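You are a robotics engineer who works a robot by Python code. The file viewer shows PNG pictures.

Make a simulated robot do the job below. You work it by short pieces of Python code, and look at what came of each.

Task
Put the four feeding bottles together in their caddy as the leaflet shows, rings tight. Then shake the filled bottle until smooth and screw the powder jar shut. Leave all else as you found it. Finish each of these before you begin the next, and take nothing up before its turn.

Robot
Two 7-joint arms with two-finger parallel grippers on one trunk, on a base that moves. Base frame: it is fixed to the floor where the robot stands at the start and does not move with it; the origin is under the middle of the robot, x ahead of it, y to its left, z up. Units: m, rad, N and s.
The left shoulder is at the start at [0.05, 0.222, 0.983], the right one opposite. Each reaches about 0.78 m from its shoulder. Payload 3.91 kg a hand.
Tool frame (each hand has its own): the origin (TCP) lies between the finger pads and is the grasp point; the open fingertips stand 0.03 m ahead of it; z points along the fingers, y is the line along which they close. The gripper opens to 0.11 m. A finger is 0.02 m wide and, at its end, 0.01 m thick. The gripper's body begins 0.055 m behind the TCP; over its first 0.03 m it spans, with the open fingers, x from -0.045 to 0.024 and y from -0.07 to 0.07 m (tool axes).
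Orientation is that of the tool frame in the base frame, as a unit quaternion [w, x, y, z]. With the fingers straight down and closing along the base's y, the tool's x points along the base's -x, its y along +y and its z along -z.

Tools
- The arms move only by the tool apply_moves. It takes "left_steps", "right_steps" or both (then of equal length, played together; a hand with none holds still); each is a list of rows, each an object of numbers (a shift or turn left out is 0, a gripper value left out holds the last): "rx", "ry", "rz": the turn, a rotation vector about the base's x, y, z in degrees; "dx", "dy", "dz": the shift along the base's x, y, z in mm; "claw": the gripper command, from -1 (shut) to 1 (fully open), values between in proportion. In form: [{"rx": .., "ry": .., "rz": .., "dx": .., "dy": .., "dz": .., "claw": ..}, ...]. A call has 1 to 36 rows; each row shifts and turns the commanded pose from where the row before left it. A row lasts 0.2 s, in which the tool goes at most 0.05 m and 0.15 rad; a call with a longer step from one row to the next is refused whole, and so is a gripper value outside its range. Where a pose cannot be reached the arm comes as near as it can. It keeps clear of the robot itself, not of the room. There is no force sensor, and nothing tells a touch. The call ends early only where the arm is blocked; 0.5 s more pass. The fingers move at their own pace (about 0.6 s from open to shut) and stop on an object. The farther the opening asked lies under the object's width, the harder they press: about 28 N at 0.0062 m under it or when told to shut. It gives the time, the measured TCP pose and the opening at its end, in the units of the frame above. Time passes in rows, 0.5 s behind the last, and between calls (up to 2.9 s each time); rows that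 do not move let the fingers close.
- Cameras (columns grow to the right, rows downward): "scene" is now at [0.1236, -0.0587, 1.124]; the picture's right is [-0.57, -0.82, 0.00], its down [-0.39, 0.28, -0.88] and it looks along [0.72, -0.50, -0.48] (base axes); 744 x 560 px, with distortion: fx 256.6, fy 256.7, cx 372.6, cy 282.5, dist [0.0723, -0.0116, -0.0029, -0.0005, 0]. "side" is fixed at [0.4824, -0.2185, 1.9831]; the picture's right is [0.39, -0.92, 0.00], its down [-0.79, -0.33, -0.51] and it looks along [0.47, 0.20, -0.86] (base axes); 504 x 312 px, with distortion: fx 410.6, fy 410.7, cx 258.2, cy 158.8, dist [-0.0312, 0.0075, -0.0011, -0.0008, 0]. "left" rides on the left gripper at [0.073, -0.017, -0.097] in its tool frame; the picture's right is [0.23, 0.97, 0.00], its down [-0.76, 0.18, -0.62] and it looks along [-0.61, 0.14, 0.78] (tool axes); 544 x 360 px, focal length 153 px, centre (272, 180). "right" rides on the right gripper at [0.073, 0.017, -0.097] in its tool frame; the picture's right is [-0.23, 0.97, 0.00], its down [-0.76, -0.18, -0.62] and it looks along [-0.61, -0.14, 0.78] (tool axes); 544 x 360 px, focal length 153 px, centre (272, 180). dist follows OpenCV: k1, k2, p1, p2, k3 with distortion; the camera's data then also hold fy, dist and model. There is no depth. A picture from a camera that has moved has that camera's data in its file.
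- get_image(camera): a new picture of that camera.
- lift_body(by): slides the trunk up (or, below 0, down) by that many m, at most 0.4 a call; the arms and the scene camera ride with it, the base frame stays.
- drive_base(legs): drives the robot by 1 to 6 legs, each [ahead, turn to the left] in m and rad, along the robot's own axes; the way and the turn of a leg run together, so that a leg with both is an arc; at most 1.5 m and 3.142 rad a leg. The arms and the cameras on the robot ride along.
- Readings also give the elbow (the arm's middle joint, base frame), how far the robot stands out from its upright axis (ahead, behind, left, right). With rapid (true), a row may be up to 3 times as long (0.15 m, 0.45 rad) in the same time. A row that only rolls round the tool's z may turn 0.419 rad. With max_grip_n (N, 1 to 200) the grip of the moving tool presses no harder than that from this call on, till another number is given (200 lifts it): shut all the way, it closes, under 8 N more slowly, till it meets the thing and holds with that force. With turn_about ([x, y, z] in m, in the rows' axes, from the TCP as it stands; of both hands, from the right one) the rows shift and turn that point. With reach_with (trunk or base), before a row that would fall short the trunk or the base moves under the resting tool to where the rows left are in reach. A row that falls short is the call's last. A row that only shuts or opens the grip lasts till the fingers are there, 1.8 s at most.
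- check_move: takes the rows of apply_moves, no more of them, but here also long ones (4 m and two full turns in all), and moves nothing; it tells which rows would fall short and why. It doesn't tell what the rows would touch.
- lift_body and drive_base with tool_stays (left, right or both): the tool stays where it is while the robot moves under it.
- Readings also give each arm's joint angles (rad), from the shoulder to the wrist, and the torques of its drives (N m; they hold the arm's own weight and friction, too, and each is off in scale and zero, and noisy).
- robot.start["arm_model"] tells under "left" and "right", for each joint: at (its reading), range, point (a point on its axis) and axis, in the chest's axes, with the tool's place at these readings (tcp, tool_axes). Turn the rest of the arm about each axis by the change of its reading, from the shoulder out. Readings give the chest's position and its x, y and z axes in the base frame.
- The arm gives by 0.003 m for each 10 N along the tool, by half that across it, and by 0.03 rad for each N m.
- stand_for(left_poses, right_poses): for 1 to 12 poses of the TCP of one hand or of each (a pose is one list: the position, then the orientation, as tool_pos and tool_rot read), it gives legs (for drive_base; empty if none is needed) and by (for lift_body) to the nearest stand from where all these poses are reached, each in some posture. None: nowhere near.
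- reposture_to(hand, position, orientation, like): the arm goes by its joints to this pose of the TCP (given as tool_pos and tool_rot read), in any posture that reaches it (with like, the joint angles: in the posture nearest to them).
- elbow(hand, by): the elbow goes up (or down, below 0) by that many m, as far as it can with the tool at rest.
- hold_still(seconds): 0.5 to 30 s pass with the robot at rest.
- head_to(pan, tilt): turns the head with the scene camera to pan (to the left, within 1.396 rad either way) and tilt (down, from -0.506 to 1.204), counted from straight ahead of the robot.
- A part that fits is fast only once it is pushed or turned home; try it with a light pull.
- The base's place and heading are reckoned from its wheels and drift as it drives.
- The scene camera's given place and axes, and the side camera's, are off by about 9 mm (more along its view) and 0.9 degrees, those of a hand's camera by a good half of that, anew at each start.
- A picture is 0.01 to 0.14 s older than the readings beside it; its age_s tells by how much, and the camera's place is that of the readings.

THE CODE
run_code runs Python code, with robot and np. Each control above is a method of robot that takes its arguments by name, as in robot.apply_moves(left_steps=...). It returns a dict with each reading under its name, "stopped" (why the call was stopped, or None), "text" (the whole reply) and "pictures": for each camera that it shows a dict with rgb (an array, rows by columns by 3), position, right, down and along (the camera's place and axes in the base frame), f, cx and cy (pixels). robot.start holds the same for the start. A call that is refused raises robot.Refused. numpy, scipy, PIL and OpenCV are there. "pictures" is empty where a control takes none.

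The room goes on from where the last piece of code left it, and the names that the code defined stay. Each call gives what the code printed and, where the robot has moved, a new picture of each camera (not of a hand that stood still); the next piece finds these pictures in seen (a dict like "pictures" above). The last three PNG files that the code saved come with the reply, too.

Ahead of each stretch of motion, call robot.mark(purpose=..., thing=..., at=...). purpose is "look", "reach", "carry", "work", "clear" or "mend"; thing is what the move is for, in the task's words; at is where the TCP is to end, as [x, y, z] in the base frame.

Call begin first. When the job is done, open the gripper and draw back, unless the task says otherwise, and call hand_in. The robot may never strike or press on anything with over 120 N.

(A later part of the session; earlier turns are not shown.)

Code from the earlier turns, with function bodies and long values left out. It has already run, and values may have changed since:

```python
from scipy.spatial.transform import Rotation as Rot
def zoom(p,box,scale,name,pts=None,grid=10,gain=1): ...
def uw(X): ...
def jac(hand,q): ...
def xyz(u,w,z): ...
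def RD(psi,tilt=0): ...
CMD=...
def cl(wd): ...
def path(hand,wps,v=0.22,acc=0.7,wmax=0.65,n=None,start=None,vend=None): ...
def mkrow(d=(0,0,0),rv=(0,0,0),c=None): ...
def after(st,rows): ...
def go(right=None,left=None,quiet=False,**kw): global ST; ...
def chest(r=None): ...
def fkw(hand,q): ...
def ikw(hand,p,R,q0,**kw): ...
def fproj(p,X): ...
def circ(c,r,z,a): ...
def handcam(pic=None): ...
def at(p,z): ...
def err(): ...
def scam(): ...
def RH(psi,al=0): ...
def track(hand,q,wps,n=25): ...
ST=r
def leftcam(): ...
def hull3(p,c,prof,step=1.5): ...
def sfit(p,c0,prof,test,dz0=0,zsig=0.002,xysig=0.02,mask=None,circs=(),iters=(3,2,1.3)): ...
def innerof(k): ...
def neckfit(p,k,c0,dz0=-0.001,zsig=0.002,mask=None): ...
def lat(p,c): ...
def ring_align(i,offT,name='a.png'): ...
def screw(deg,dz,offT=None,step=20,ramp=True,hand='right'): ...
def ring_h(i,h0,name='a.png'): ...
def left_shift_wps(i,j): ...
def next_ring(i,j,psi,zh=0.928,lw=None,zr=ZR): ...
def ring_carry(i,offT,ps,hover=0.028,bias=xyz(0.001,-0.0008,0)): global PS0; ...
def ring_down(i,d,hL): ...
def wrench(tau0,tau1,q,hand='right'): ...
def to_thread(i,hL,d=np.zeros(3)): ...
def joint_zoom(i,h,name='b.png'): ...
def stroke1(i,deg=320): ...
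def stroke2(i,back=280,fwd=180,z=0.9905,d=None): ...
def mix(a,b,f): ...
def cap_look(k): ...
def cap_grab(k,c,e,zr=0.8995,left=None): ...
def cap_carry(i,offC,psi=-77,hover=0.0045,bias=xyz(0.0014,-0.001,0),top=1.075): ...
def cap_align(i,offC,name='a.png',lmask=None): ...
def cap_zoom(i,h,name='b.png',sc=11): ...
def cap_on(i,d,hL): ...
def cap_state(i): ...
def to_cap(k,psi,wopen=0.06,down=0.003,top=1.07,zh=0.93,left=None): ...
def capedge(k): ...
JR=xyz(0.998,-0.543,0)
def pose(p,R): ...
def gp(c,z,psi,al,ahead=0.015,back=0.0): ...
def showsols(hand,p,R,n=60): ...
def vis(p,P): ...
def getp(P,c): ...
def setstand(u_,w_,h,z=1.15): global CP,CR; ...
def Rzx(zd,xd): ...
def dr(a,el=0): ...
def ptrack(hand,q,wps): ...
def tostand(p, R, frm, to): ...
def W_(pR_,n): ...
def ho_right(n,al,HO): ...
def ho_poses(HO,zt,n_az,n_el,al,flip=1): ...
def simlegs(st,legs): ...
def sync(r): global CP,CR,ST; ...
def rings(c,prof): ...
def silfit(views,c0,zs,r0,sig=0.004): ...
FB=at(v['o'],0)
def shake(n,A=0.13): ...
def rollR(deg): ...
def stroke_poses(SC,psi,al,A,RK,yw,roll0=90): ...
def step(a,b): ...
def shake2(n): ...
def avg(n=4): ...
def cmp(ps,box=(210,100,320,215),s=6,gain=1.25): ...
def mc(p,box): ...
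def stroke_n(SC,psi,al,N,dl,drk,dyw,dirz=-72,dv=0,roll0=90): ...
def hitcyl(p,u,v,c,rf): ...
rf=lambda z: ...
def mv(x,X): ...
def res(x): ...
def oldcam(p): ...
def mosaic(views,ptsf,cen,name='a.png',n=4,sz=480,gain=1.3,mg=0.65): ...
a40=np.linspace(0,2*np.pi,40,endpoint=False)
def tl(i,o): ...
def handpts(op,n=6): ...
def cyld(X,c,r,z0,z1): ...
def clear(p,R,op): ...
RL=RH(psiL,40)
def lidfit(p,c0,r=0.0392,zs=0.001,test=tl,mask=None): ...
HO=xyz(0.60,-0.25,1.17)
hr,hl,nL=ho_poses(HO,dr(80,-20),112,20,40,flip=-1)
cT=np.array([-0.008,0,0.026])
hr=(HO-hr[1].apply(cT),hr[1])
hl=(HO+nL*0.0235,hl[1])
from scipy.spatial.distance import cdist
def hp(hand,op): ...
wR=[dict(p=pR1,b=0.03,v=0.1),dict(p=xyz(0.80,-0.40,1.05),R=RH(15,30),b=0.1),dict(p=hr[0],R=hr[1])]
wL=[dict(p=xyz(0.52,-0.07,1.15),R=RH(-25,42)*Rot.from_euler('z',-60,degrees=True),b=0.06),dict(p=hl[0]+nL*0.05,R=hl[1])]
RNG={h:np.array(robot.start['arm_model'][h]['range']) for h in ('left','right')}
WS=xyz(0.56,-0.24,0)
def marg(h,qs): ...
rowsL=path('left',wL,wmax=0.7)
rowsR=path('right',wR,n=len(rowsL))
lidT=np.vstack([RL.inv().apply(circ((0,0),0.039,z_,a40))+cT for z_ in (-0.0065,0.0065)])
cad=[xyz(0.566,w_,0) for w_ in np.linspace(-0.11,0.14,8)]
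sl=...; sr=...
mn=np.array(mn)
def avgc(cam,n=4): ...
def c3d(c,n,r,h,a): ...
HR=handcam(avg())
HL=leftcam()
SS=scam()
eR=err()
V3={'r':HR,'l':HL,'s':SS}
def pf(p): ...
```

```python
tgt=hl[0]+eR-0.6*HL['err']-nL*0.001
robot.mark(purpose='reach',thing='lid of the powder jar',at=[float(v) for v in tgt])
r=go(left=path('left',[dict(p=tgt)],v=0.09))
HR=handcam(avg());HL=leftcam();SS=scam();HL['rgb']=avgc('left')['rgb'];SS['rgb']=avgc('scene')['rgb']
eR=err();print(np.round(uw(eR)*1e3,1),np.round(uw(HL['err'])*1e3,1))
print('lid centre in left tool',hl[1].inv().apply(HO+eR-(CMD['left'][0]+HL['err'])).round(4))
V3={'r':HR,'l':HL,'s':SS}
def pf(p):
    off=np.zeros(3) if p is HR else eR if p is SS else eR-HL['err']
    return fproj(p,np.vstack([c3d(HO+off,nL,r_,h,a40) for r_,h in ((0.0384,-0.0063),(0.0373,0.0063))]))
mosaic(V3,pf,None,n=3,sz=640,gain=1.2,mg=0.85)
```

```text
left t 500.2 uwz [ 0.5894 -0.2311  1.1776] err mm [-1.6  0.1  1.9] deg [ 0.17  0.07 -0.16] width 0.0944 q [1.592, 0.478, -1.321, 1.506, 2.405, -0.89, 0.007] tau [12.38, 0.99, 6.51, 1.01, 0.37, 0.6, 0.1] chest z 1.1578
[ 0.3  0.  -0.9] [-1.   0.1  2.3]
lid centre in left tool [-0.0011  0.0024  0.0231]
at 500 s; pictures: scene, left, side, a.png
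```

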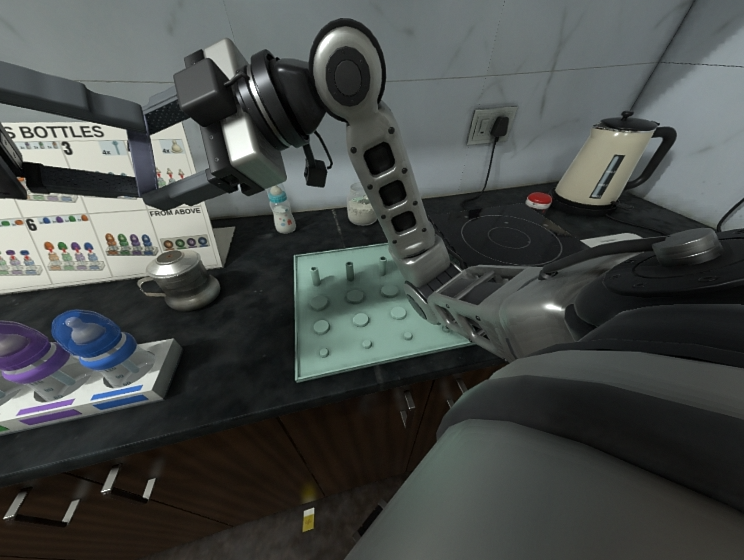

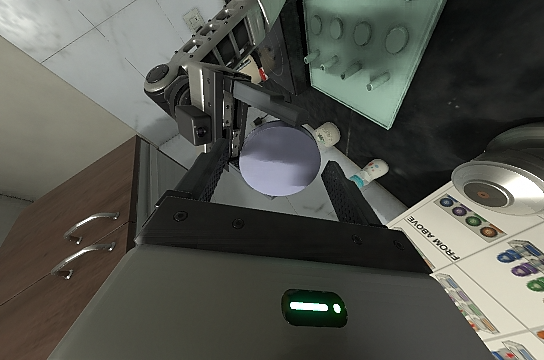

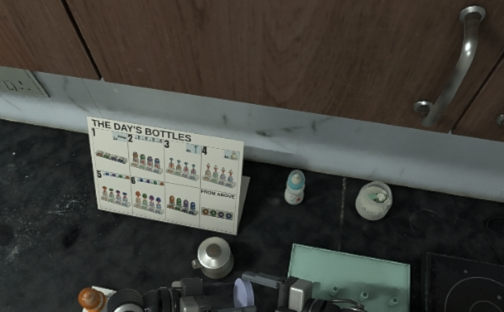

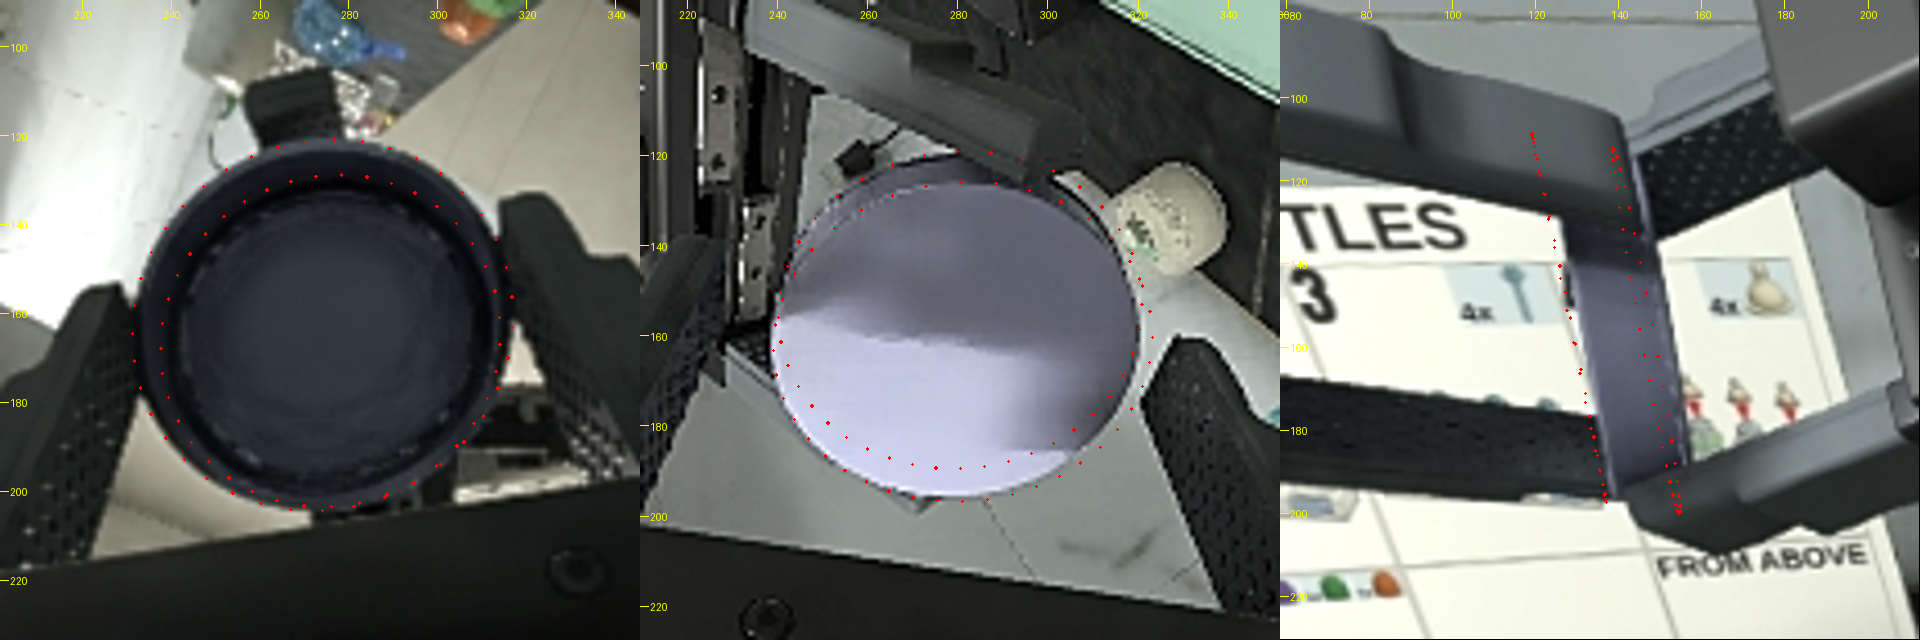

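```python
r=go(left=[mkrow(hl[1].apply([-0.0008,0.0018,0.0008])),mkrow(c=-1)])
print(r['right_width'])
if 0.070<r['left_width']<0.080:
    robot.mark(purpose='clear',thing='lid of the powder jar (now in the left hand)',at=[float(v) for v in CMD['right'][0]-hr[1].apply([0,0,0.06])])
    r=go([mkrow(c=cl(0.092))])
HR=handcam(avg());HL=leftcam();SS=scam();HL['rgb']=avgc('left')['rgb'];SS['rgb']=avgc('scene')['rgb']
eR=err();V3={'r':HR,'l':HL,'s':SS}
mosaic(V3,pf,None,n=3,sz=640,gain=1.2,mg=0.85)
```

```text
left t 501.2 uwz [ 0.5915 -0.231   1.1764] err mm [-1.4 -0.1  1.8] deg [-0.31  0.26 -0.29] width 0.074 q [1.585, 0.471, -1.318, 1.496, 2.409, -0.894, 0.0] tau [13.35, 1.31, 7.05, 0.88, 0.28, 0.81, 0.14] chest z 1.1578
0.0746
right t 501.8 uwz [ 0.5998 -0.2773  1.1712] err mm [-0.9 -0.2 -1.6] deg [-0.1   0.01 -0.08] width 0.092 q [0.764, 0.412, -0.12, 2.206, 1.141, -1.501, -0.674] tau [11.07, 2.38, 2.55, 1.25, 0.07, 1.02, -0.08] chest z 1.1578
at 502 s; pictures: scene, right, left, side, a.png
```

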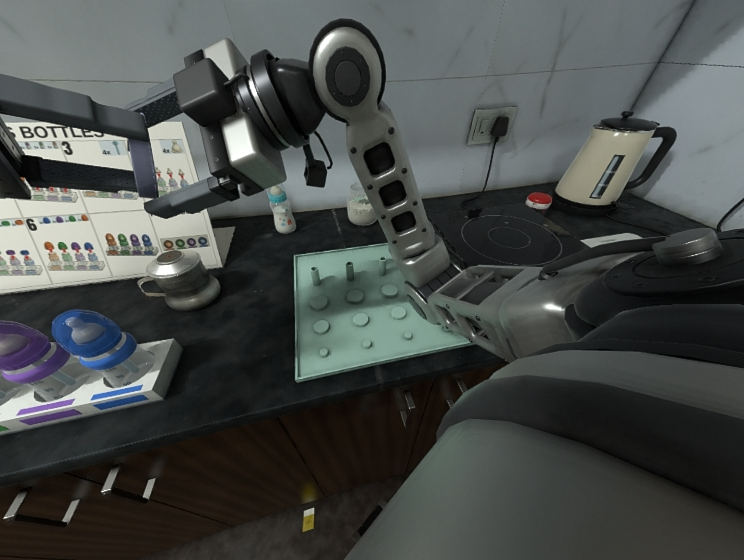

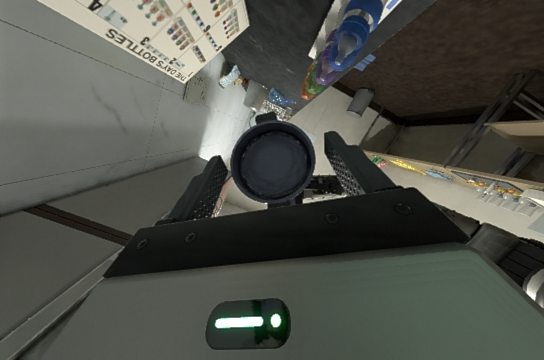

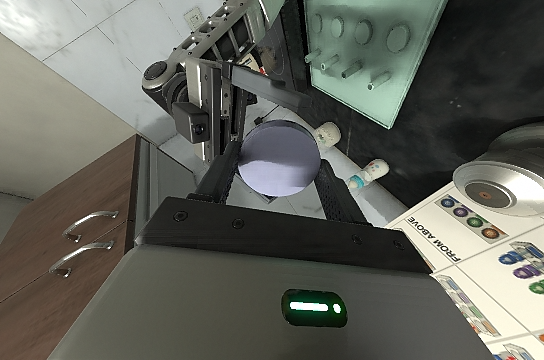

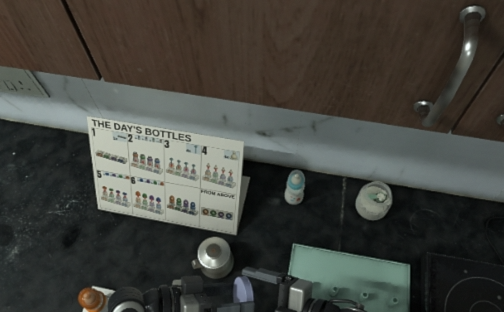

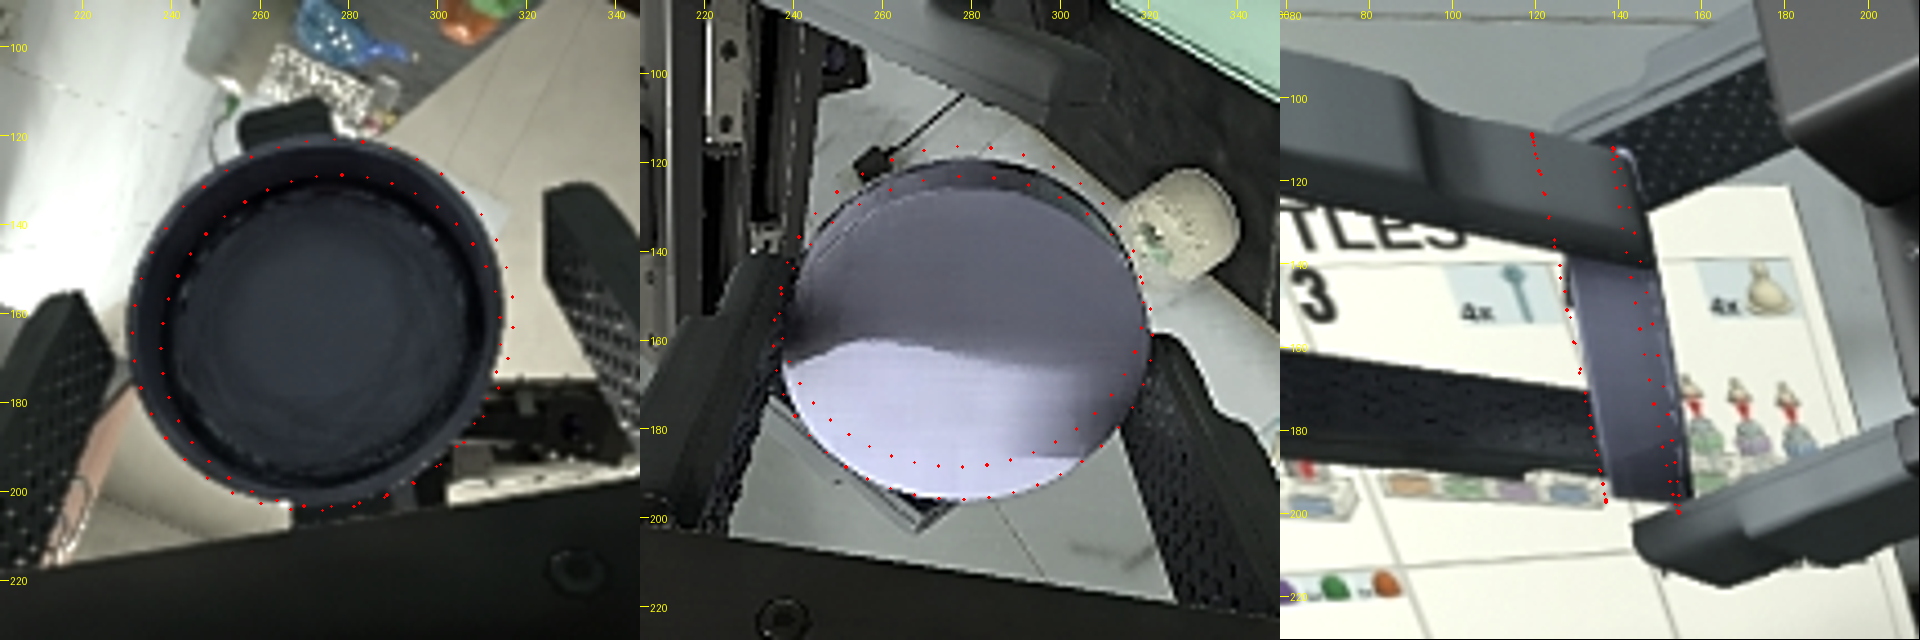

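```python
def armclear(hand,q):
    # clearance of forearm / upper arm / wrist from hob, holders and counter
    P_=fkw(hand,q)[2];sh,el,wr=P_[1],P_[3],P_[5]
    pts=[(el,0.045)]+[(el+(wr-el)*t,0.033) for t in np.linspace(0.1,1,12)]+[(sh+(el-sh)*t,0.045) for t in np.linspace(0.3,0.9,5)]
    hob=hol=cnt=9
    for X,r_ in pts:
        u_,w_,z_=uw(X)
        hob=min(hob,np.linalg.norm([max(0.52-u_,0),max(w_+0.675,0),max(z_-0.93,0)])-r_)
        for wh in (-0.378,-0.455,-0.530,-0.606): hol=min(hol,cyld(X[None],xyz(0.7217,wh,0),0.008,0.86,0.908)-r_)
        cnt=min(cnt,np.hypot(max(0.465-u_,0),z_-0.872)-r_)
    return np.round([hob,hol,cnt],3)
def ptr(hand,q,wps):
    p,R,_=fkw(hand,q);R=Rot.from_matrix(R);q=np.array(q,float)
    for w in wps:
        p2,R2=np.array(w.get('p',p)),w.get('R',R);rv=(R2*R.inv()).as_rotvec();em=0;cm=np.ones(3)
        for t in np.linspace(0,1,25)[1:]:
            q,e,_=ikw(hand,p+(p2-p)*t,Rot.from_rotvec(rv*t)*R,q,it=30);em=max(em,e);cm=np.minimum(cm,armclear(hand,q))
        print('  ',uw(p2).round(3),q.round(2),'err',round(em,4),'elbow',uw(fkw(hand,q)[2][3]).round(2),'hob/holders/top',cm);p,R=p2,R2
    return q
for psiJ in (2,10):
    print(psiJ)
    pJ,RJ=gp(JR,0.906,psiJ,12,ahead=0.012);zJ=RJ.apply([0,0,1])
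    wJ=[dict(p=CMD['right'][0]-hr[1].apply([0,0,0.055])),dict(p=xyz(0.76,-0.47,1.07),R=RH(25,14)),dict(p=pJ-dr(psiJ)*0.09+[0,0,0.035],R=RJ),dict(p=pJ)]
    pW,RW=gp(WS,0.906,55,12,ahead=0.012)
    wW=[dict(p=pJ+[0,0,0.06]-dr(psiJ)*0.02),dict(p=xyz(0.72,-0.40,0.99),R=RH(35,12)),dict(p=pW+[0,0,0.05],R=RW),dict(p=pW)]
    ptr('right',ST['right_joint angles'],wJ+wW)
```

```text
2
   [ 0.592 -0.328  1.191] [ 0.76  0.5   0.04  2.28  1.31 -1.59 -0.64] err 0.0 elbow [ 0.54 -0.6   0.98] hob/holders/top [0.047 0.139 0.057]
   [ 0.76 -0.47  1.07] [ 0.07  1.11  0.01  2.24  0.33 -0.9  -2.26] err 0.0 elbow [ 0.46 -0.79  1.03] hob/holders/top [0.034 0.139 0.069]
   [ 0.896 -0.547  0.943] [ 0.25  0.71 -0.1   1.58 -0.22 -0.68 -2.18] err 0.0 elbow [ 0.47 -0.7   0.94] hob/holders/top [-0.011  0.044  0.026]
   [ 0.986 -0.543  0.908] [ 0.61  0.58 -0.19  0.96 -0.33 -0.36 -2.2 ] err 0.0002 elbow [ 0.52 -0.63  0.96] hob/holders/top [-0.013  0.018  0.026]
   [ 0.966 -0.544  0.968] [ 0.56  0.71 -0.24  1.25 -0.12 -0.57 -2.27] err 0.0001 elbow [ 0.52 -0.67  0.97] hob/holders/top [-0.002  0.019  0.045]
   [ 0.72 -0.4   0.99] [ 0.03  0.91 -0.24  2.21  0.02 -0.71 -2.25] err 0.0002 elbow [ 0.44 -0.76  0.97] hob/holders/top [-0.003  0.061  0.05 ]
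   [ 0.553 -0.25   0.958] [ 0.11  0.54 -0.71  2.32 -0.22 -0.8  -2.45] err 0.0002 elbow [ 0.41 -0.67  0.9 ] hob/holders/top [0.038 0.162 0.013]
   [ 0.553 -0.25   0.908] [ 0.01  0.52 -0.7   2.2  -0.34 -0.63 -2.4 ] err 0.0 elbow [ 0.39 -0.68  0.89] hob/holders/top [0.063 0.238 0.014]
10
   [ 0.592 -0.328  1.191] [ 0.76  0.5   0.04  2.28  1.31 -1.59 -0.64] err 0.0 elbow [ 0.54 -0.6   0.98] hob/holders/top [0.047 0.139 0.057]
   [ 0.76 -0.47  1.07] [ 0.07  1.11  0.01  2.24  0.33 -0.9  -2.26] err 0.0 elbow [ 0.46 -0.79  1.03] hob/holders/top [0.034 0.139 0.069]
   [ 0.898 -0.561  0.943] [ 0.19  0.82 -0.08  1.56 -0.01 -0.5  -2.29] err 0.0002 elbow [ 0.46 -0.73  0.96] hob/holders/top [0.004 0.042 0.044]
   [ 0.986 -0.545  0.908] [ 0.62  0.68 -0.31  0.94  0.   -0.22 -2.4 ] err 0.0001 elbow [ 0.53 -0.66  0.98] hob/holders/top [-0.005  0.015  0.043]
   [ 0.967 -0.549  0.968] [ 0.56  0.83 -0.32  1.23  0.12 -0.42 -2.38] err 0.0 elbow [ 0.52 -0.7   0.99] hob/holders/top [0.005 0.017 0.045]
   [ 0.72 -0.4   0.99] [ 0.03  0.9  -0.23  2.21  0.03 -0.71 -2.27] err 0.0002 elbow [ 0.44 -0.76  0.97] hob/holders/top [0.014 0.063 0.056]
   [ 0.553 -0.25   0.958] [ 0.1   0.53 -0.71  2.32 -0.21 -0.8  -2.47] err 0.0002 elbow [ 0.41 -0.67  0.9 ] hob/holders/top [0.037 0.162 0.015]
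   [ 0.553 -0.25   0.908] [-0.    0.51 -0.69  2.2  -0.34 -0.62 -2.42] err 0.0 elbow [ 0.38 -0.68  0.89] hob/holders/top [0.066 0.238 0.016]
at 502 s; pictures: none, as the robot has not moved
```

```python
def raise_el(hand,q,dz):
    q=np.array(q,float);p,R,P_=fkw(hand,q);R=Rot.from_matrix(R);z0=P_[3][2]
    for _ in range(300):
        J=jac(hand,q)[2];nv=np.linalg.svd(J)[2][-1]
        g=fkw(hand,q+nv*1e-3)[2][3][2]-fkw(hand,q)[2][3][2]
        q=q+nv*0.01*np.sign(g*dz);q=ikw(hand,p,R,q,it=5)[0]
        if abs(fkw(hand,q)[2][3][2]-z0)>=abs(dz): break
    return q
psiJ=2;pJ,RJ=gp(JR,0.906,psiJ,12,ahead=0.012)
pPre=pJ-dr(psiJ)*0.09+[0,0,0.035]
wJ=[dict(p=CMD['right'][0]-hr[1].apply([0,0,0.055])),dict(p=xyz(0.76,-0.47,1.07),R=RH(25,14)),dict(p=pPre,R=RJ),dict(p=pJ)]
wW=[dict(p=pJ+[0,0,0.06]-dr(psiJ)*0.02),dict(p=xyz(0.72,-0.40,0.99),R=RH(35,12)),dict(p=pW+[0,0,0.05],R=RW),dict(p=pW)]
wB=[dict(p=pW+[0,0,0.05]),dict(p=xyz(0.72,-0.40,0.99),R=RH(35,12)),dict(p=pJ+[0,0,0.06]-dr(psiJ)*0.02,R=RJ),dict(p=pJ),dict(p=pPre),dict(p=xyz(0.75,-0.5,1.05))]
for dz in (0.09,0.14):
    q=raise_el('right',ST['right_joint angles'],dz);print(dz,q.round(2),uw(fkw('right',q)[2][3]))
    ptr('right',q,wJ+wW+wB)
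```

```text
0.09 [ 0.97  0.9  -0.54  2.21  1.34 -0.99 -0.49] [ 0.5629 -0.6861  1.0636]
   [ 0.592 -0.328  1.191] [ 0.9   1.09 -0.38  2.28  1.55 -0.98 -0.55] err 0.0 elbow [ 0.54 -0.74  1.08] hob/holders/top [0.089 0.187 0.147]
   [ 0.76 -0.47  1.07] [ 0.62  1.5  -0.75  2.24  0.15 -0.8  -1.72] err 0.0 elbow [ 0.48 -0.81  1.14] hob/holders/top [0.112 0.208 0.17 ]
   [ 0.896 -0.547  0.943] [ 0.56  1.1  -0.79  1.58 -0.27 -0.79 -1.54] err 0.0002 elbow [ 0.51 -0.75  1.04] hob/holders/top [0.051 0.044 0.078]
   [ 0.986 -0.543  0.908] [ 0.78  0.81 -0.82  0.96 -0.41 -0.46 -1.56] err 0.0002 elbow [ 0.55 -0.67  1.01] hob/holders/top [0.038 0.028 0.043]
   [ 0.966 -0.544  0.968] [ 0.8   0.97 -0.86  1.25 -0.16 -0.62 -1.71] err 0.0001 elbow [ 0.54 -0.71  1.04] hob/holders/top [0.039 0.029 0.045]
   [ 0.72 -0.4   0.99] [ 0.51  1.27 -0.9   2.21 -0.25 -0.76 -1.62] err 0.0002 elbow [ 0.49 -0.78  1.07] hob/holders/top [0.068 0.072 0.104]
   [ 0.553 -0.25   0.958] [ 0.52  0.78 -1.16  2.33 -0.39 -0.93 -1.93] err 0.0001 elbow [ 0.5  -0.68  0.97] hob/holders/top [-0.005  0.162  0.05 ]
   [ 0.553 -0.25   0.908] [ 0.42  0.76 -1.18  2.2  -0.58 -0.82 -1.83] err 0.0 elbow [ 0.49 -0.69  0.95] hob/holders/top [-0.006  0.186  0.035]
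   [ 0.553 -0.25   0.958] [ 0.52  0.78 -1.16  2.32 -0.39 -0.93 -1.93] err 0.0 elbow [ 0.5  -0.68  0.97] hob/holders/top [-0.006  0.185  0.035]
   [ 0.72 -0.4   0.99] [ 0.51  1.27 -0.9   2.21 -0.25 -0.76 -1.62] err 0.0001 elbow [ 0.49 -0.78  1.07] hob/holders/top [-0.001  0.158  0.054]
   [ 0.966 -0.544  0.968] [ 0.8   0.97 -0.86  1.25 -0.16 -0.62 -1.72] err 0.0002 elbow [ 0.54 -0.71  1.04] hob/holders/top [0.066 0.072 0.103]
   [ 0.986 -0.543  0.908] [ 0.78  0.81 -0.81  0.96 -0.41 -0.46 -1.56] err 0.0001 elbow [ 0.55 -0.67  1.01] hob/holders/top [0.038 0.028 0.043]
   [ 0.896 -0.547  0.943] [ 0.55  1.1  -0.79  1.58 -0.27 -0.79 -1.54] err 0.0001 elbow [ 0.51 -0.75  1.04] hob/holders/top [0.038 0.028 0.044]
   [ 0.75 -0.5   1.05] [ 0.54  1.3  -0.73  2.31 -0.06 -1.37 -1.65] err 0.0002 elbow [ 0.49 -0.79  1.09] hob/holders/top [0.054 0.049 0.082]
0.14 [ 1.21  1.06 -0.85  2.21  1.4  -0.79 -0.44] [ 0.561  -0.7155  1.1133]
   [ 0.592 -0.328  1.191] [ 1.19  1.27 -0.74  2.28  1.64 -0.77 -0.55] err 0.0 elbow [ 0.53 -0.76  1.13] hob/holders/top [0.139 0.234 0.197]
   [ 0.76 -0.47  1.07] [ 0.95  1.51 -1.09  2.24  0.14 -0.79 -1.69] err 0.0 elbow [ 0.48 -0.81  1.14] hob/holders/top [0.159 0.208 0.211]
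   [ 0.896 -0.547  0.943] [ 0.81  1.17 -1.16  1.58 -0.27 -0.83 -1.36] err 0.0002 elbow [ 0.52 -0.75  1.07] hob/holders/top [0.065 0.044 0.078]
   [ 0.986 -0.543  0.908] [ 0.92  0.87 -1.15  0.96 -0.4  -0.51 -1.32] err 0.0002 elbow [ 0.56 -0.68  1.04] hob/holders/top [0.054 0.033 0.043]
   [ 0.966 -0.544  0.968] [ 0.99  1.03 -1.18  1.25 -0.16 -0.64 -1.51] err 0.0 elbow [ 0.55 -0.71  1.07] hob/holders/top [0.056 0.036 0.045]
   [ 0.72 -0.4   0.99] [ 0.81  1.31 -1.24  2.21 -0.31 -0.78 -1.48] err 0.0002 elbow [ 0.51 -0.78  1.1 ] hob/holders/top [0.085 0.072 0.104]
   [ 0.553 -0.25   0.958] [ 0.76  0.83 -1.42  2.33 -0.43 -1.   -1.74] err 0.0001 elbow [ 0.54 -0.68  1.  ] hob/holders/top [0.028 0.162 0.086]
   [ 0.553 -0.25   0.908] [ 0.66  0.81 -1.45  2.2  -0.62 -0.92 -1.63] err 0.0 elbow [ 0.52 -0.68  0.98] hob/holders/top [0.01  0.167 0.045]
   [ 0.553 -0.25   0.958] [ 0.76  0.83 -1.42  2.32 -0.43 -1.   -1.74] err 0.0 elbow [ 0.54 -0.68  1.  ] hob/holders/top [0.01  0.167 0.047]
   [ 0.72 -0.4   0.99] [ 0.81  1.31 -1.24  2.21 -0.31 -0.78 -1.48] err 0.0001 elbow [ 0.51 -0.78  1.1 ] hob/holders/top [0.032 0.158 0.09 ]
   [ 0.966 -0.544  0.968] [ 0.99  1.03 -1.18  1.25 -0.16 -0.64 -1.51] err 0.0002 elbow [ 0.55 -0.71  1.07] hob/holders/top [0.084 0.072 0.103]
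   [ 0.986 -0.543  0.908] [ 0.92  0.87 -1.14  0.96 -0.4  -0.5  -1.32] err 0.0001 elbow [ 0.56 -0.68  1.04] hob/holders/top [0.055 0.034 0.043]
   [ 0.896 -0.547  0.943] [ 0.8   1.17 -1.15  1.58 -0.27 -0.83 -1.36] err 0.0001 elbow [ 0.52 -0.75  1.07] hob/holders/top [0.054 0.033 0.044]
   [ 0.75 -0.5   1.05] [ 0.87  1.36 -1.09  2.31 -0.04 -1.38 -1.54] err 0.0001 elbow [ 0.5  -0.79  1.11] hob/holders/top [0.068 0.049 0.082]
at 502 s; pictures: none, as the robot has not moved
```

```python
q=raise_el('right',ST['right_joint angles'],0.17);print(q.round(2),uw(fkw('right',q)[2][3]))
ptr('right',q,wJ+wW)
```

```text
[ 1.41  1.13 -1.09  2.21  1.44 -0.67 -0.41] [ 0.5572 -0.7274  1.1437]
   [ 0.592 -0.328  1.191] [ 1.42  1.32 -1.01  2.28  1.69 -0.68 -0.56] err 0.0 elbow [ 0.52 -0.77  1.15] hob/holders/top [0.169 0.264 0.227]
   [ 0.76 -0.47  1.07] [ 1.19  1.52 -1.34  2.24  0.13 -0.79 -1.67] err 0.0 elbow [ 0.48 -0.81  1.15] hob/holders/top [0.167 0.208 0.211]
   [ 0.896 -0.547  0.943] [ 1.01  1.2  -1.42  1.58 -0.26 -0.85 -1.26] err 0.0002 elbow [ 0.53 -0.75  1.09] hob/holders/top [0.072 0.044 0.078]
   [ 0.986 -0.543  0.908] [ 1.04  0.9  -1.4   0.96 -0.38 -0.54 -1.17] err 0.0002 elbow [ 0.57 -0.68  1.06] hob/holders/top [0.062 0.033 0.043]
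   [ 0.966 -0.544  0.968] [ 1.14  1.05 -1.43  1.25 -0.16 -0.65 -1.37] err 0.0 elbow [ 0.56 -0.71  1.09] hob/holders/top [0.064 0.041 0.046]
   [ 0.72 -0.4   0.99] [ 1.04  1.32 -1.49  2.21 -0.33 -0.8  -1.4 ] err 0.0002 elbow [ 0.51 -0.78  1.11] hob/holders/top [0.094 0.072 0.104]
   [ 0.553 -0.25   0.958] [ 0.95  0.84 -1.62  2.33 -0.45 -1.06 -1.6 ] err 0.0001 elbow [ 0.56 -0.67  1.03] hob/holders/top [0.057 0.162 0.094]
   [ 0.553 -0.25   0.908] [ 0.85  0.81 -1.65  2.2  -0.63 -1.   -1.5 ] err 0.0 elbow [ 0.55 -0.67  1.01] hob/holders/top [0.036 0.16  0.045]
at 502 s; pictures: none, as the robot has not moved
```

```python
robot.mark(purpose='reach',thing='powder jar',at=[float(v) for v in pJ])
Lsave=[CMD['left'][0].copy(),CMD['left'][1],CMD['left'][2]]
r=robot.elbow(hand='right',by=0.17);sync(r);print(uw(CMD['left'][0]-Lsave[0]),r['left_width'])
if r['right_elbow'][2]>1.12 and not r['stopped']:
    pPre=pJ-dr(psiJ)*0.085+[0,0,0.022]
    wJ=[dict(p=CMD['right'][0]-hr[1].apply([0,0,0.06]),b=0.02,v=0.15),dict(p=xyz(0.76,-0.47,1.07),R=RH(25,14),c=1.0,b=0.1),dict(p=pPre,R=RJ)]
    rows=path('right',wJ,wmax=0.7);s_=CMD['right'];mn=[]
    XL=CMD['left'][0]+CMD['left'][1].apply(np.vstack([hp('left',0.075)]+[circ((0,0),0.039,z_,a40) for z_ in (0.017,0.03)]))
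    for w in rows:
        s_=after(s_,[w]);XR=s_[0]+s_[1].apply(hp('right',0.092));mn.append((cdist(XR,XL).min(),cyld(XR,JR,0.0485,0.86,0.957),cyld(XR,FB,0.03,0.86,1.01),XR[:,2].min()))
    mn=np.array(mn);print(len(rows),mn[:8,0].round(3),mn.min(0).round(3))
    if mn[:,0].min()>0.004 and mn[:,1].min()>0.005:
        r=go(rows);print(uw(r['right_elbow']))
```

```text
stopped None t 503.9 chest [ 0.1541 -0.3971  1.1568] heading 28.740816773507408 right [ 0.6006 -0.2773  1.169 ] [1.367, 1.115, -1.042, 2.206, 1.435, -0.696, -0.421] elbow [ 0.5576 -0.7285  1.1344] left [ 0.5924 -0.2312  1.173 ]
[-0.0005 -0.0003 -0.0016] 0.074
25 [0.009 0.023 0.039 0.045 0.053 0.062 0.069 0.078] [0.009 0.031 0.151 0.898]
right t 509.3 uwz [ 0.9035 -0.5457  0.9323] err mm [2.2 0.6 1.8] deg [-0.19 -0.2   0.34] width 0.1097 q [0.97, 1.168, -1.377, 1.529, -0.283, -0.822, -1.26] tau [10.48, 6.04, 6.61, 1.11, -0.51, -0.33, -0.09] chest z 1.1538
[ 0.5297 -0.7474  1.0833]
at 509 s; pictures: scene, right, side
```

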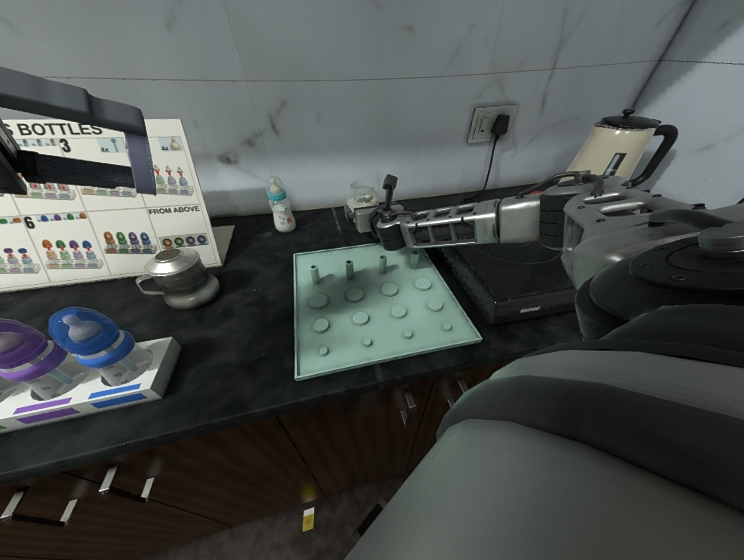

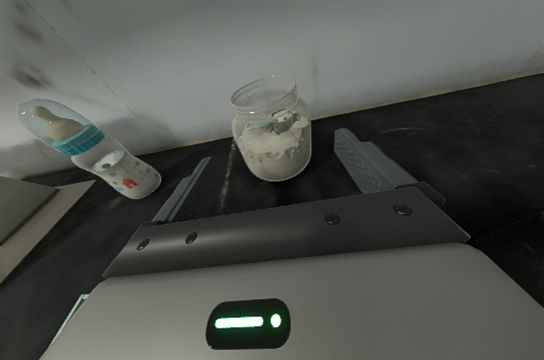

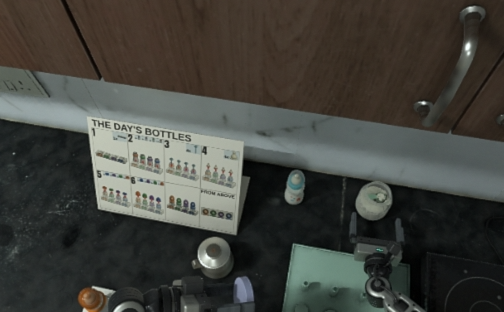

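```python
CP,CR=chest(ST)
HJ=handcam(avg());eR=err();print(np.round(uw(eR)*1e3,1))
JPROF=[(0.041,0.8605),(0.0455,0.863),(0.048,0.869),(0.0484,0.875),(0.0484,0.925)]
def tj(i,o): return ((i.sum(-1)>o.sum(-1)+60)&(o.sum(-1)<170)).astype(float)
cJ,pts,n=sfit(HJ,JR-eR,JPROF,tj,dz0=-eR[2],zsig=0.001,mask=lambda uv:uv[:,1]>138);print(uw(cJ),n,'world',uw(cJ+eR))
zoom(HJ,(210,65,340,195),8,'a.png',pts=np.vstack([pts[0][::2],fproj(HJ,circ(cJ,0.035,0.957+cJ[2],a40))]),gain=1.3)
```

```text
[2.2 0.9 3.2]
[ 0.9968 -0.5422 -0.0048] [87] world [ 0.9991 -0.5413 -0.0016]
at 510 s; pictures: a.png
```

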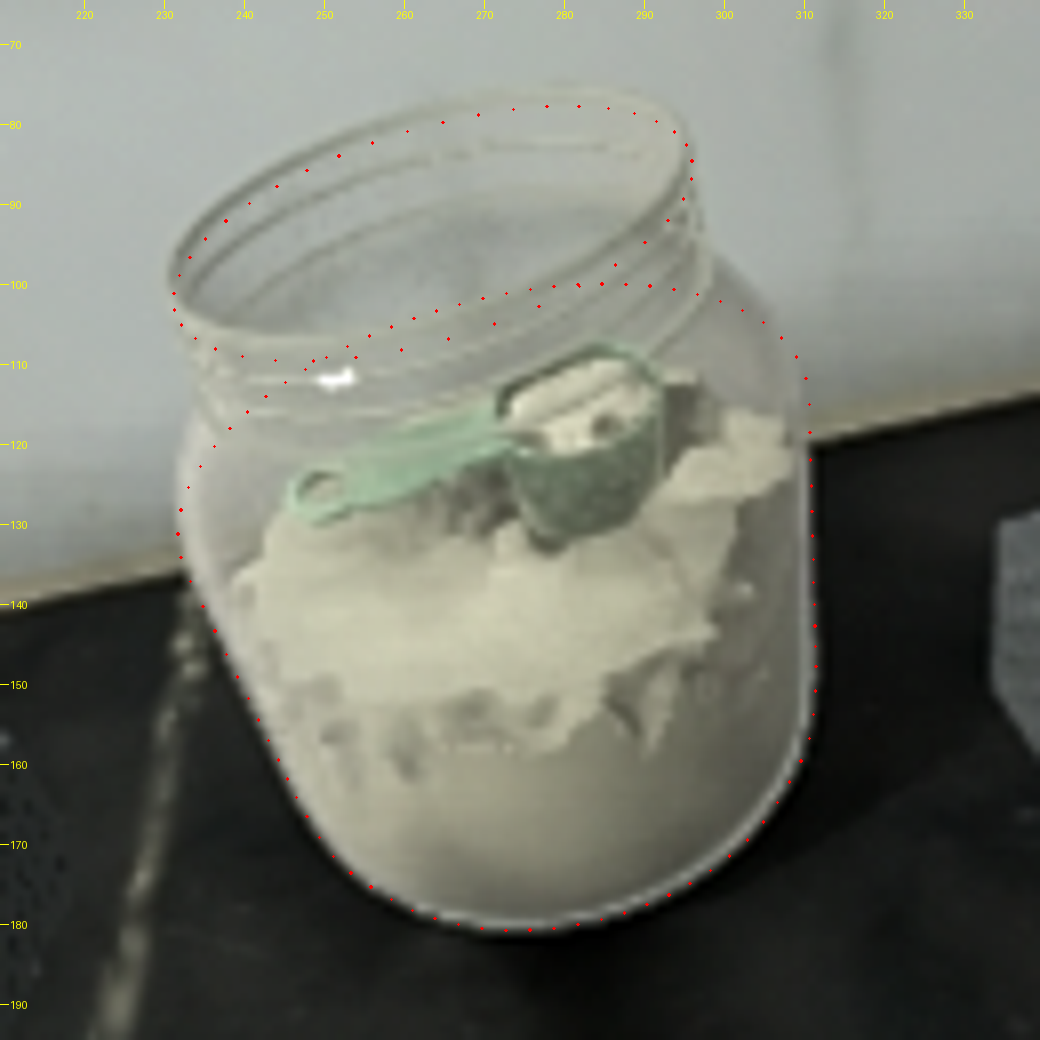

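```python
JR0=JR.copy()
pJ,RJ=gp(cJ*[1,1,0],0.904,psiJ,12,ahead=0.012)
robot.mark(purpose='reach',thing='powder jar',at=[float(v) for v in pJ])
r=go(path('right',[dict(p=pJ-dr(psiJ)*0.03+[0,0,0.005],b=0.02),dict(p=pJ)],v=0.11))
HJ2=handcam(avg());eR=err();print(np.round(uw(eR)*1e3,1),uw(r['right_elbow']))
zoom(HJ2,(170,20,400,230),5,'a.png',pts=fproj(HJ2,np.vstack([circ(cJ,0.035,0.957-eR[2],a40),circ(cJ,0.0484,0.875-eR[2],a40),circ(cJ,0.0484,0.925-eR[2],a40)])),gain=1.3)
```

```text
right t 511.1 uwz [ 0.9859 -0.5412  0.9079] err mm [0.8 1.4 1.4] deg [-0.09 -0.05  0.41] width 0.1097 q [1.025, 0.894, -1.346, 0.972, -0.37, -0.532, -1.215] tau [13.79, 5.17, 5.18, 0.56, -0.45, -0.32, -0.02] chest z 1.1538
[1.6 2.1 2.1] [ 0.5619 -0.6744  1.0535]
at 511 s; pictures: scene, right, side, a.png
```

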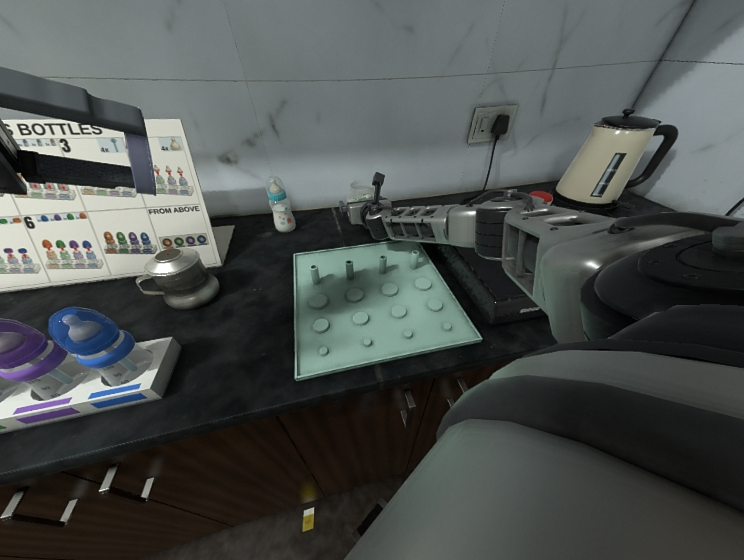

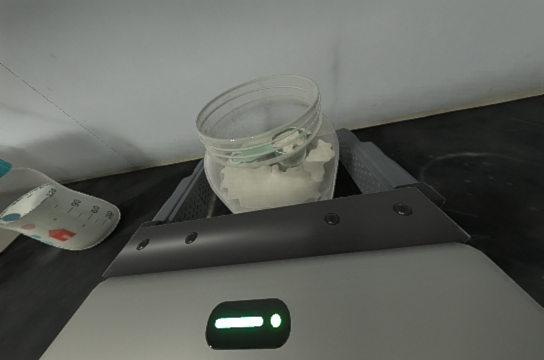

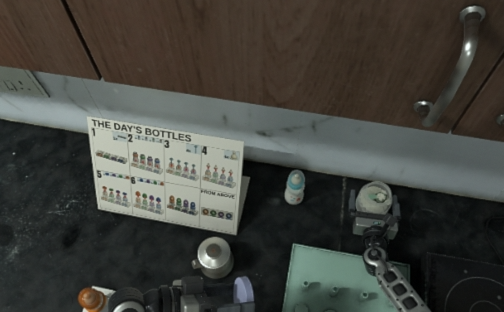

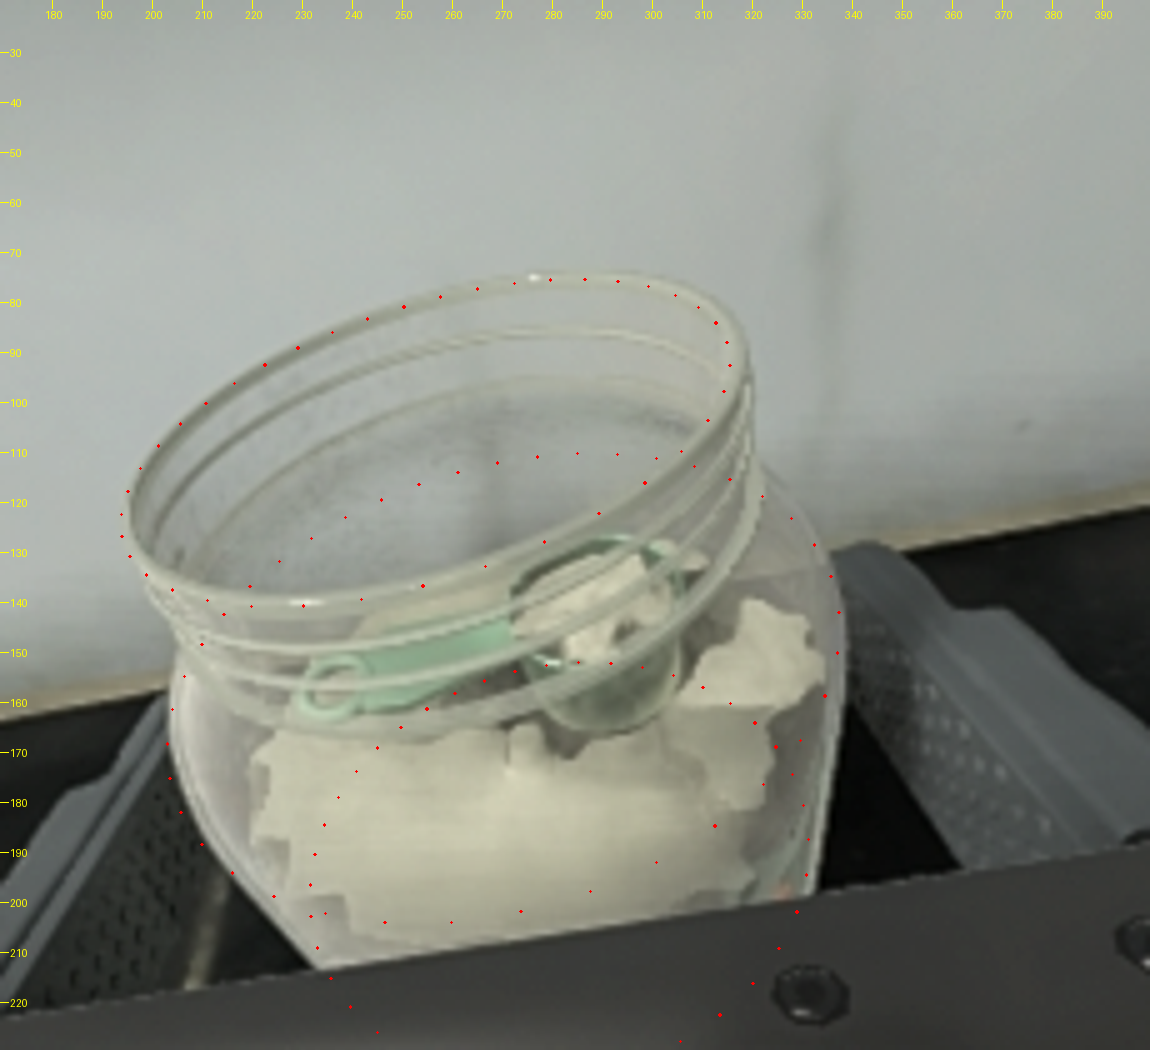

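```python
r=go([mkrow(RJ.apply([0,0.001,0])),mkrow(c=-1)]);eJ=err();print(np.round(uw(eJ)*1e3,1))
pJ=CMD['right'][0].copy();tJ=r['right_joint torques'];zJm=pJ[2]+eJ[2]
HJ3=handcam(avg())
def tm(i,o): return np.ones(i.shape[:-1])
pW,RW=gp(WS,0.904,55,12,ahead=0.012)
wW=[dict(p=pJ+[0,0,0.055]-dr(psiJ)*0.012,b=0.035,v=0.12),dict(p=xyz(0.74,-0.41,0.985),R=RH(33,12),b=0.12),dict(p=pW+[0,0,0.045],R=RW,b=0.03),dict(p=pW+[0,0,0.005],v=0.08)]
wLf=[dict(p=xyz(0.56,-0.225,1.17),R=RD(25),b=0.03),dict(p=at(WS,1.10),R=RD(132))]
ptr('right',ST['right_joint angles'],wW)
ql=ptr('left',ST['left_joint angles'],wLf+[dict(p=at(WS,0.98))]+[dict(R=RD(132-60*k)) for k in range(1,6)]+[dict(R=RD(132-320))])
rowsR=path('right',wW,v=0.2);rowsL=path('left',wLf,wmax=0.72,n=len(rowsR));rowsR=path('right',wW,v=0.2,n=len(rowsL));print(len(rowsR),len(rowsL))
jarT=RJ.inv().apply(np.vstack([circ(cJ,r_,z_,a40) for r_,z_ in ((0.048,0.86),(0.048,0.925),(0.035,0.957))])-pJ)
lidL=np.vstack([circ((0,0),0.039,z_,a40) for z_ in (0.017,0.03)])
sr,sl=CMD['right'],CMD['left'];mn=[]
for a_,b_ in zip(rowsR,rowsL):
    sr=after(sr,[a_]);sl=after(sl,[b_])
    XR=sr[0]+sr[1].apply(np.vstack([hp('right',0.095),jarT]));XL=sl[0]+sl[1].apply(np.vstack([hp('left',0.075),lidL]))
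    mn.append((cdist(XR,XL).min(),min(cyld(XR,xyz(0.7217,wh,0),0.008,0.86,0.908) for wh in (-0.378,-0.455,-0.530,-0.606)),cyld(XR,xyz(0.7425,-0.135,0),0.06,0.86,0.965),cyld(XR,xyz(0.566,-0.10,0),0.05,0.86,1.013),min(cyld(XL,c_,0.07,0.86,1.013) for c_ in cad)))
print(np.array(mn).min(0).round(3))
```

```text
right t 512.8 uwz [ 0.9857 -0.5421  0.9092] err mm [0.6 1.5 2.7] deg [-0.18  0.12  0.18] width 0.0927 q [1.025, 0.902, -1.347, 0.981, -0.363, -0.532, -1.222] tau [13.7, 5.2, 4.98, 0.52, -0.28, -0.39, -0.06] chest z 1.1538
[0.5 1.2 3.1]
   [ 0.973 -0.544  0.961] [ 1.11  1.03 -1.38  1.2  -0.17 -0.62 -1.4 ] err 0.0 elbow [ 0.56 -0.71  1.08] hob/holders/top [0.062 0.04  0.047]
   [ 0.74  -0.41   0.985] [ 1.    1.33 -1.43  2.16 -0.32 -0.77 -1.4 ] err 0.0002 elbow [ 0.51 -0.78  1.11] hob/holders/top [0.087 0.066 0.097]
   [ 0.553 -0.25   0.951] [ 0.9   0.84 -1.57  2.32 -0.46 -1.04 -1.62] err 0.0002 elbow [ 0.55 -0.67  1.02] hob/holders/top [0.046 0.146 0.088]
   [ 0.553 -0.25   0.911] [ 0.82  0.82 -1.6   2.22 -0.61 -0.99 -1.54] err 0.0 elbow [ 0.54 -0.67  1.  ] hob/holders/top [0.029 0.161 0.048]
   [ 0.56  -0.225  1.17 ] [ 2.26 -0.02 -1.89  1.15  2.32 -1.6   0.99] err 0.0 elbow [ 0.31 -0.09  1.34] hob/holders/top [0.589 0.463 0.316]
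   [ 0.56 -0.24  1.1 ] [ 2.39 -0.15 -2.26  1.29  2.64 -1.27  2.75] err 0.0001 elbow [ 0.3  -0.13  1.36] hob/holders/top [0.532 0.4   0.385]
   [ 0.56 -0.24  0.98] [ 2.22 -0.21 -2.38  1.41  2.55 -0.98  2.81] err 0.0 elbow [ 0.34 -0.13  1.32] hob/holders/top [0.464 0.299 0.265]
   [ 0.56 -0.24  0.98] [ 2.1  -0.11 -2.21  1.41  2.3  -1.08  1.9 ] err 0.0 elbow [ 0.34 -0.1   1.29] hob/holders/top [0.464 0.299 0.265]
   [ 0.56 -0.24  0.98] [ 2.   -0.04 -2.07  1.41  2.12 -1.19  0.94] err 0.0 elbow [ 0.35 -0.07  1.27] hob/holders/top [0.464 0.299 0.265]
   [ 0.56 -0.24  0.98] [ 1.91 -0.   -1.95  1.41  1.98 -1.28 -0.06] err 0.0 elbow [ 0.35 -0.06  1.25] hob/holders/top [0.464 0.299 0.265]
   [ 0.56 -0.24  0.98] [ 1.84  0.02 -1.85  1.41  1.89 -1.35 -1.08] err 0.0 elbow [ 0.35 -0.05  1.23] hob/holders/top [0.464 0.299 0.265]
   [ 0.56 -0.24  0.98] [ 1.78  0.04 -1.78  1.41  1.81 -1.41 -2.11] err 0.0 elbow [ 0.35 -0.04  1.21] hob/holders/top [0.464 0.299 0.265]
   [ 0.56 -0.24  0.98] [ 1.76  0.04 -1.76  1.41  1.79 -1.43 -2.45] err 0.0 elbow [ 0.35 -0.04  1.21] hob/holders/top [0.464 0.299 0.265]
25 25
[0.048 0.018 0.091 0.042 0.061]
at 513 s; pictures: scene, right, side
```

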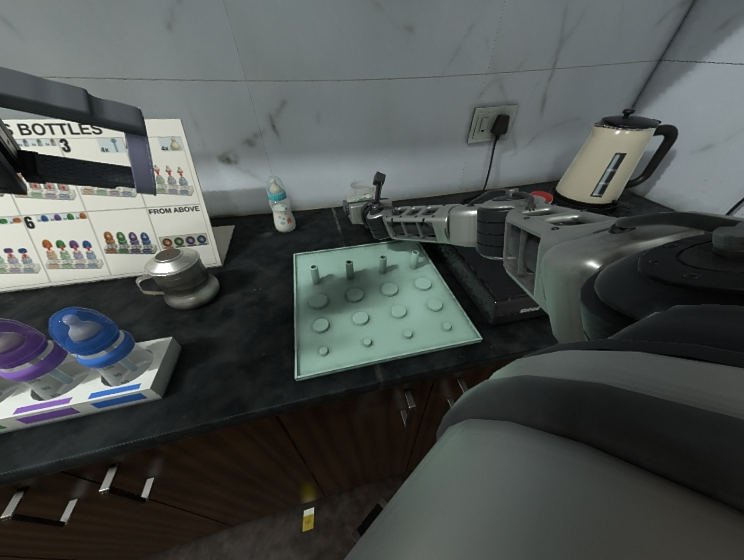

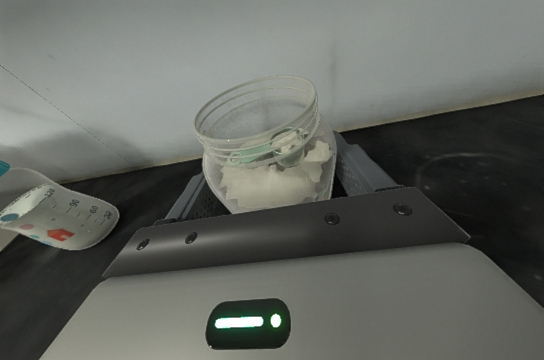

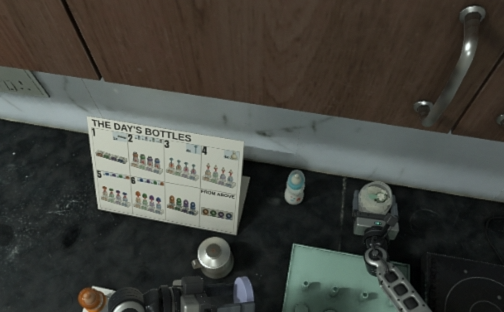

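```python
wW[0]['p']=pJ+[0,0,0.065]-dr(psiJ)*0.012;wW[1]['p']=xyz(0.74,-0.41,0.997);wW[2]['p']=pW+[0,0,0.05];wW[3]['p']=pW+[0,0,0.007]
wLf[1]['p']=at(WS,1.11)
rowsR=path('right',wW,v=0.2);rowsL=path('left',wLf,wmax=0.72,n=len(rowsR));rowsR=path('right',wW,v=0.2,n=len(rowsL));print(len(rowsR),len(rowsL))
print(robot.check_move(right_steps=rowsR,left_steps=rowsL)['text'])
robot.mark(purpose='carry',thing='powder jar and its lid',at=[float(v) for v in pW])
r=go(rowsR,rowsL);eR=err();print(uw(r['right_elbow']),uw(r['left_elbow']),np.round(uw(eR)*1e3,1),'above seat mm',(CMD['right'][0][2]+eR[2]-zJm)*1e3)
tA=r['right_joint torques']
HK=handcam(avg());cmp([HJ3,HK],box=(170,40,370,220),s=4.5)
```

```text
25 25
every row is in reach
right t 518.7 uwz [ 0.5551 -0.2469  0.9188] err mm [1.8 2.7 5.3] deg [-0.18  0.06  0.12] width 0.0927 q [0.834, 0.813, -1.595, 2.231, -0.571, -1.0, -1.567] tau [9.57, 2.22, 5.61, 4.06, -1.12, 0.11, -0.01] chest z 1.155
left t 518.7 uwz [ 0.5617 -0.2385  1.1131] err mm [1.7 1.5 3.1] deg [-0.28  0.43 -0.29] width 0.074 q [2.32, -0.087, -2.126, 1.253, 2.499, -1.37, 2.81] tau [11.07, 4.32, 4.13, -3.66, -0.1, -0.18, 0.04] chest z 1.155
[ 0.5426 -0.6654  1.0095] [ 0.3063 -0.1125  1.3463] [0.8 2.5 6.5] above seat mm 10.388331480262746
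at 519 s; pictures: scene, right, left, side, a.png
```

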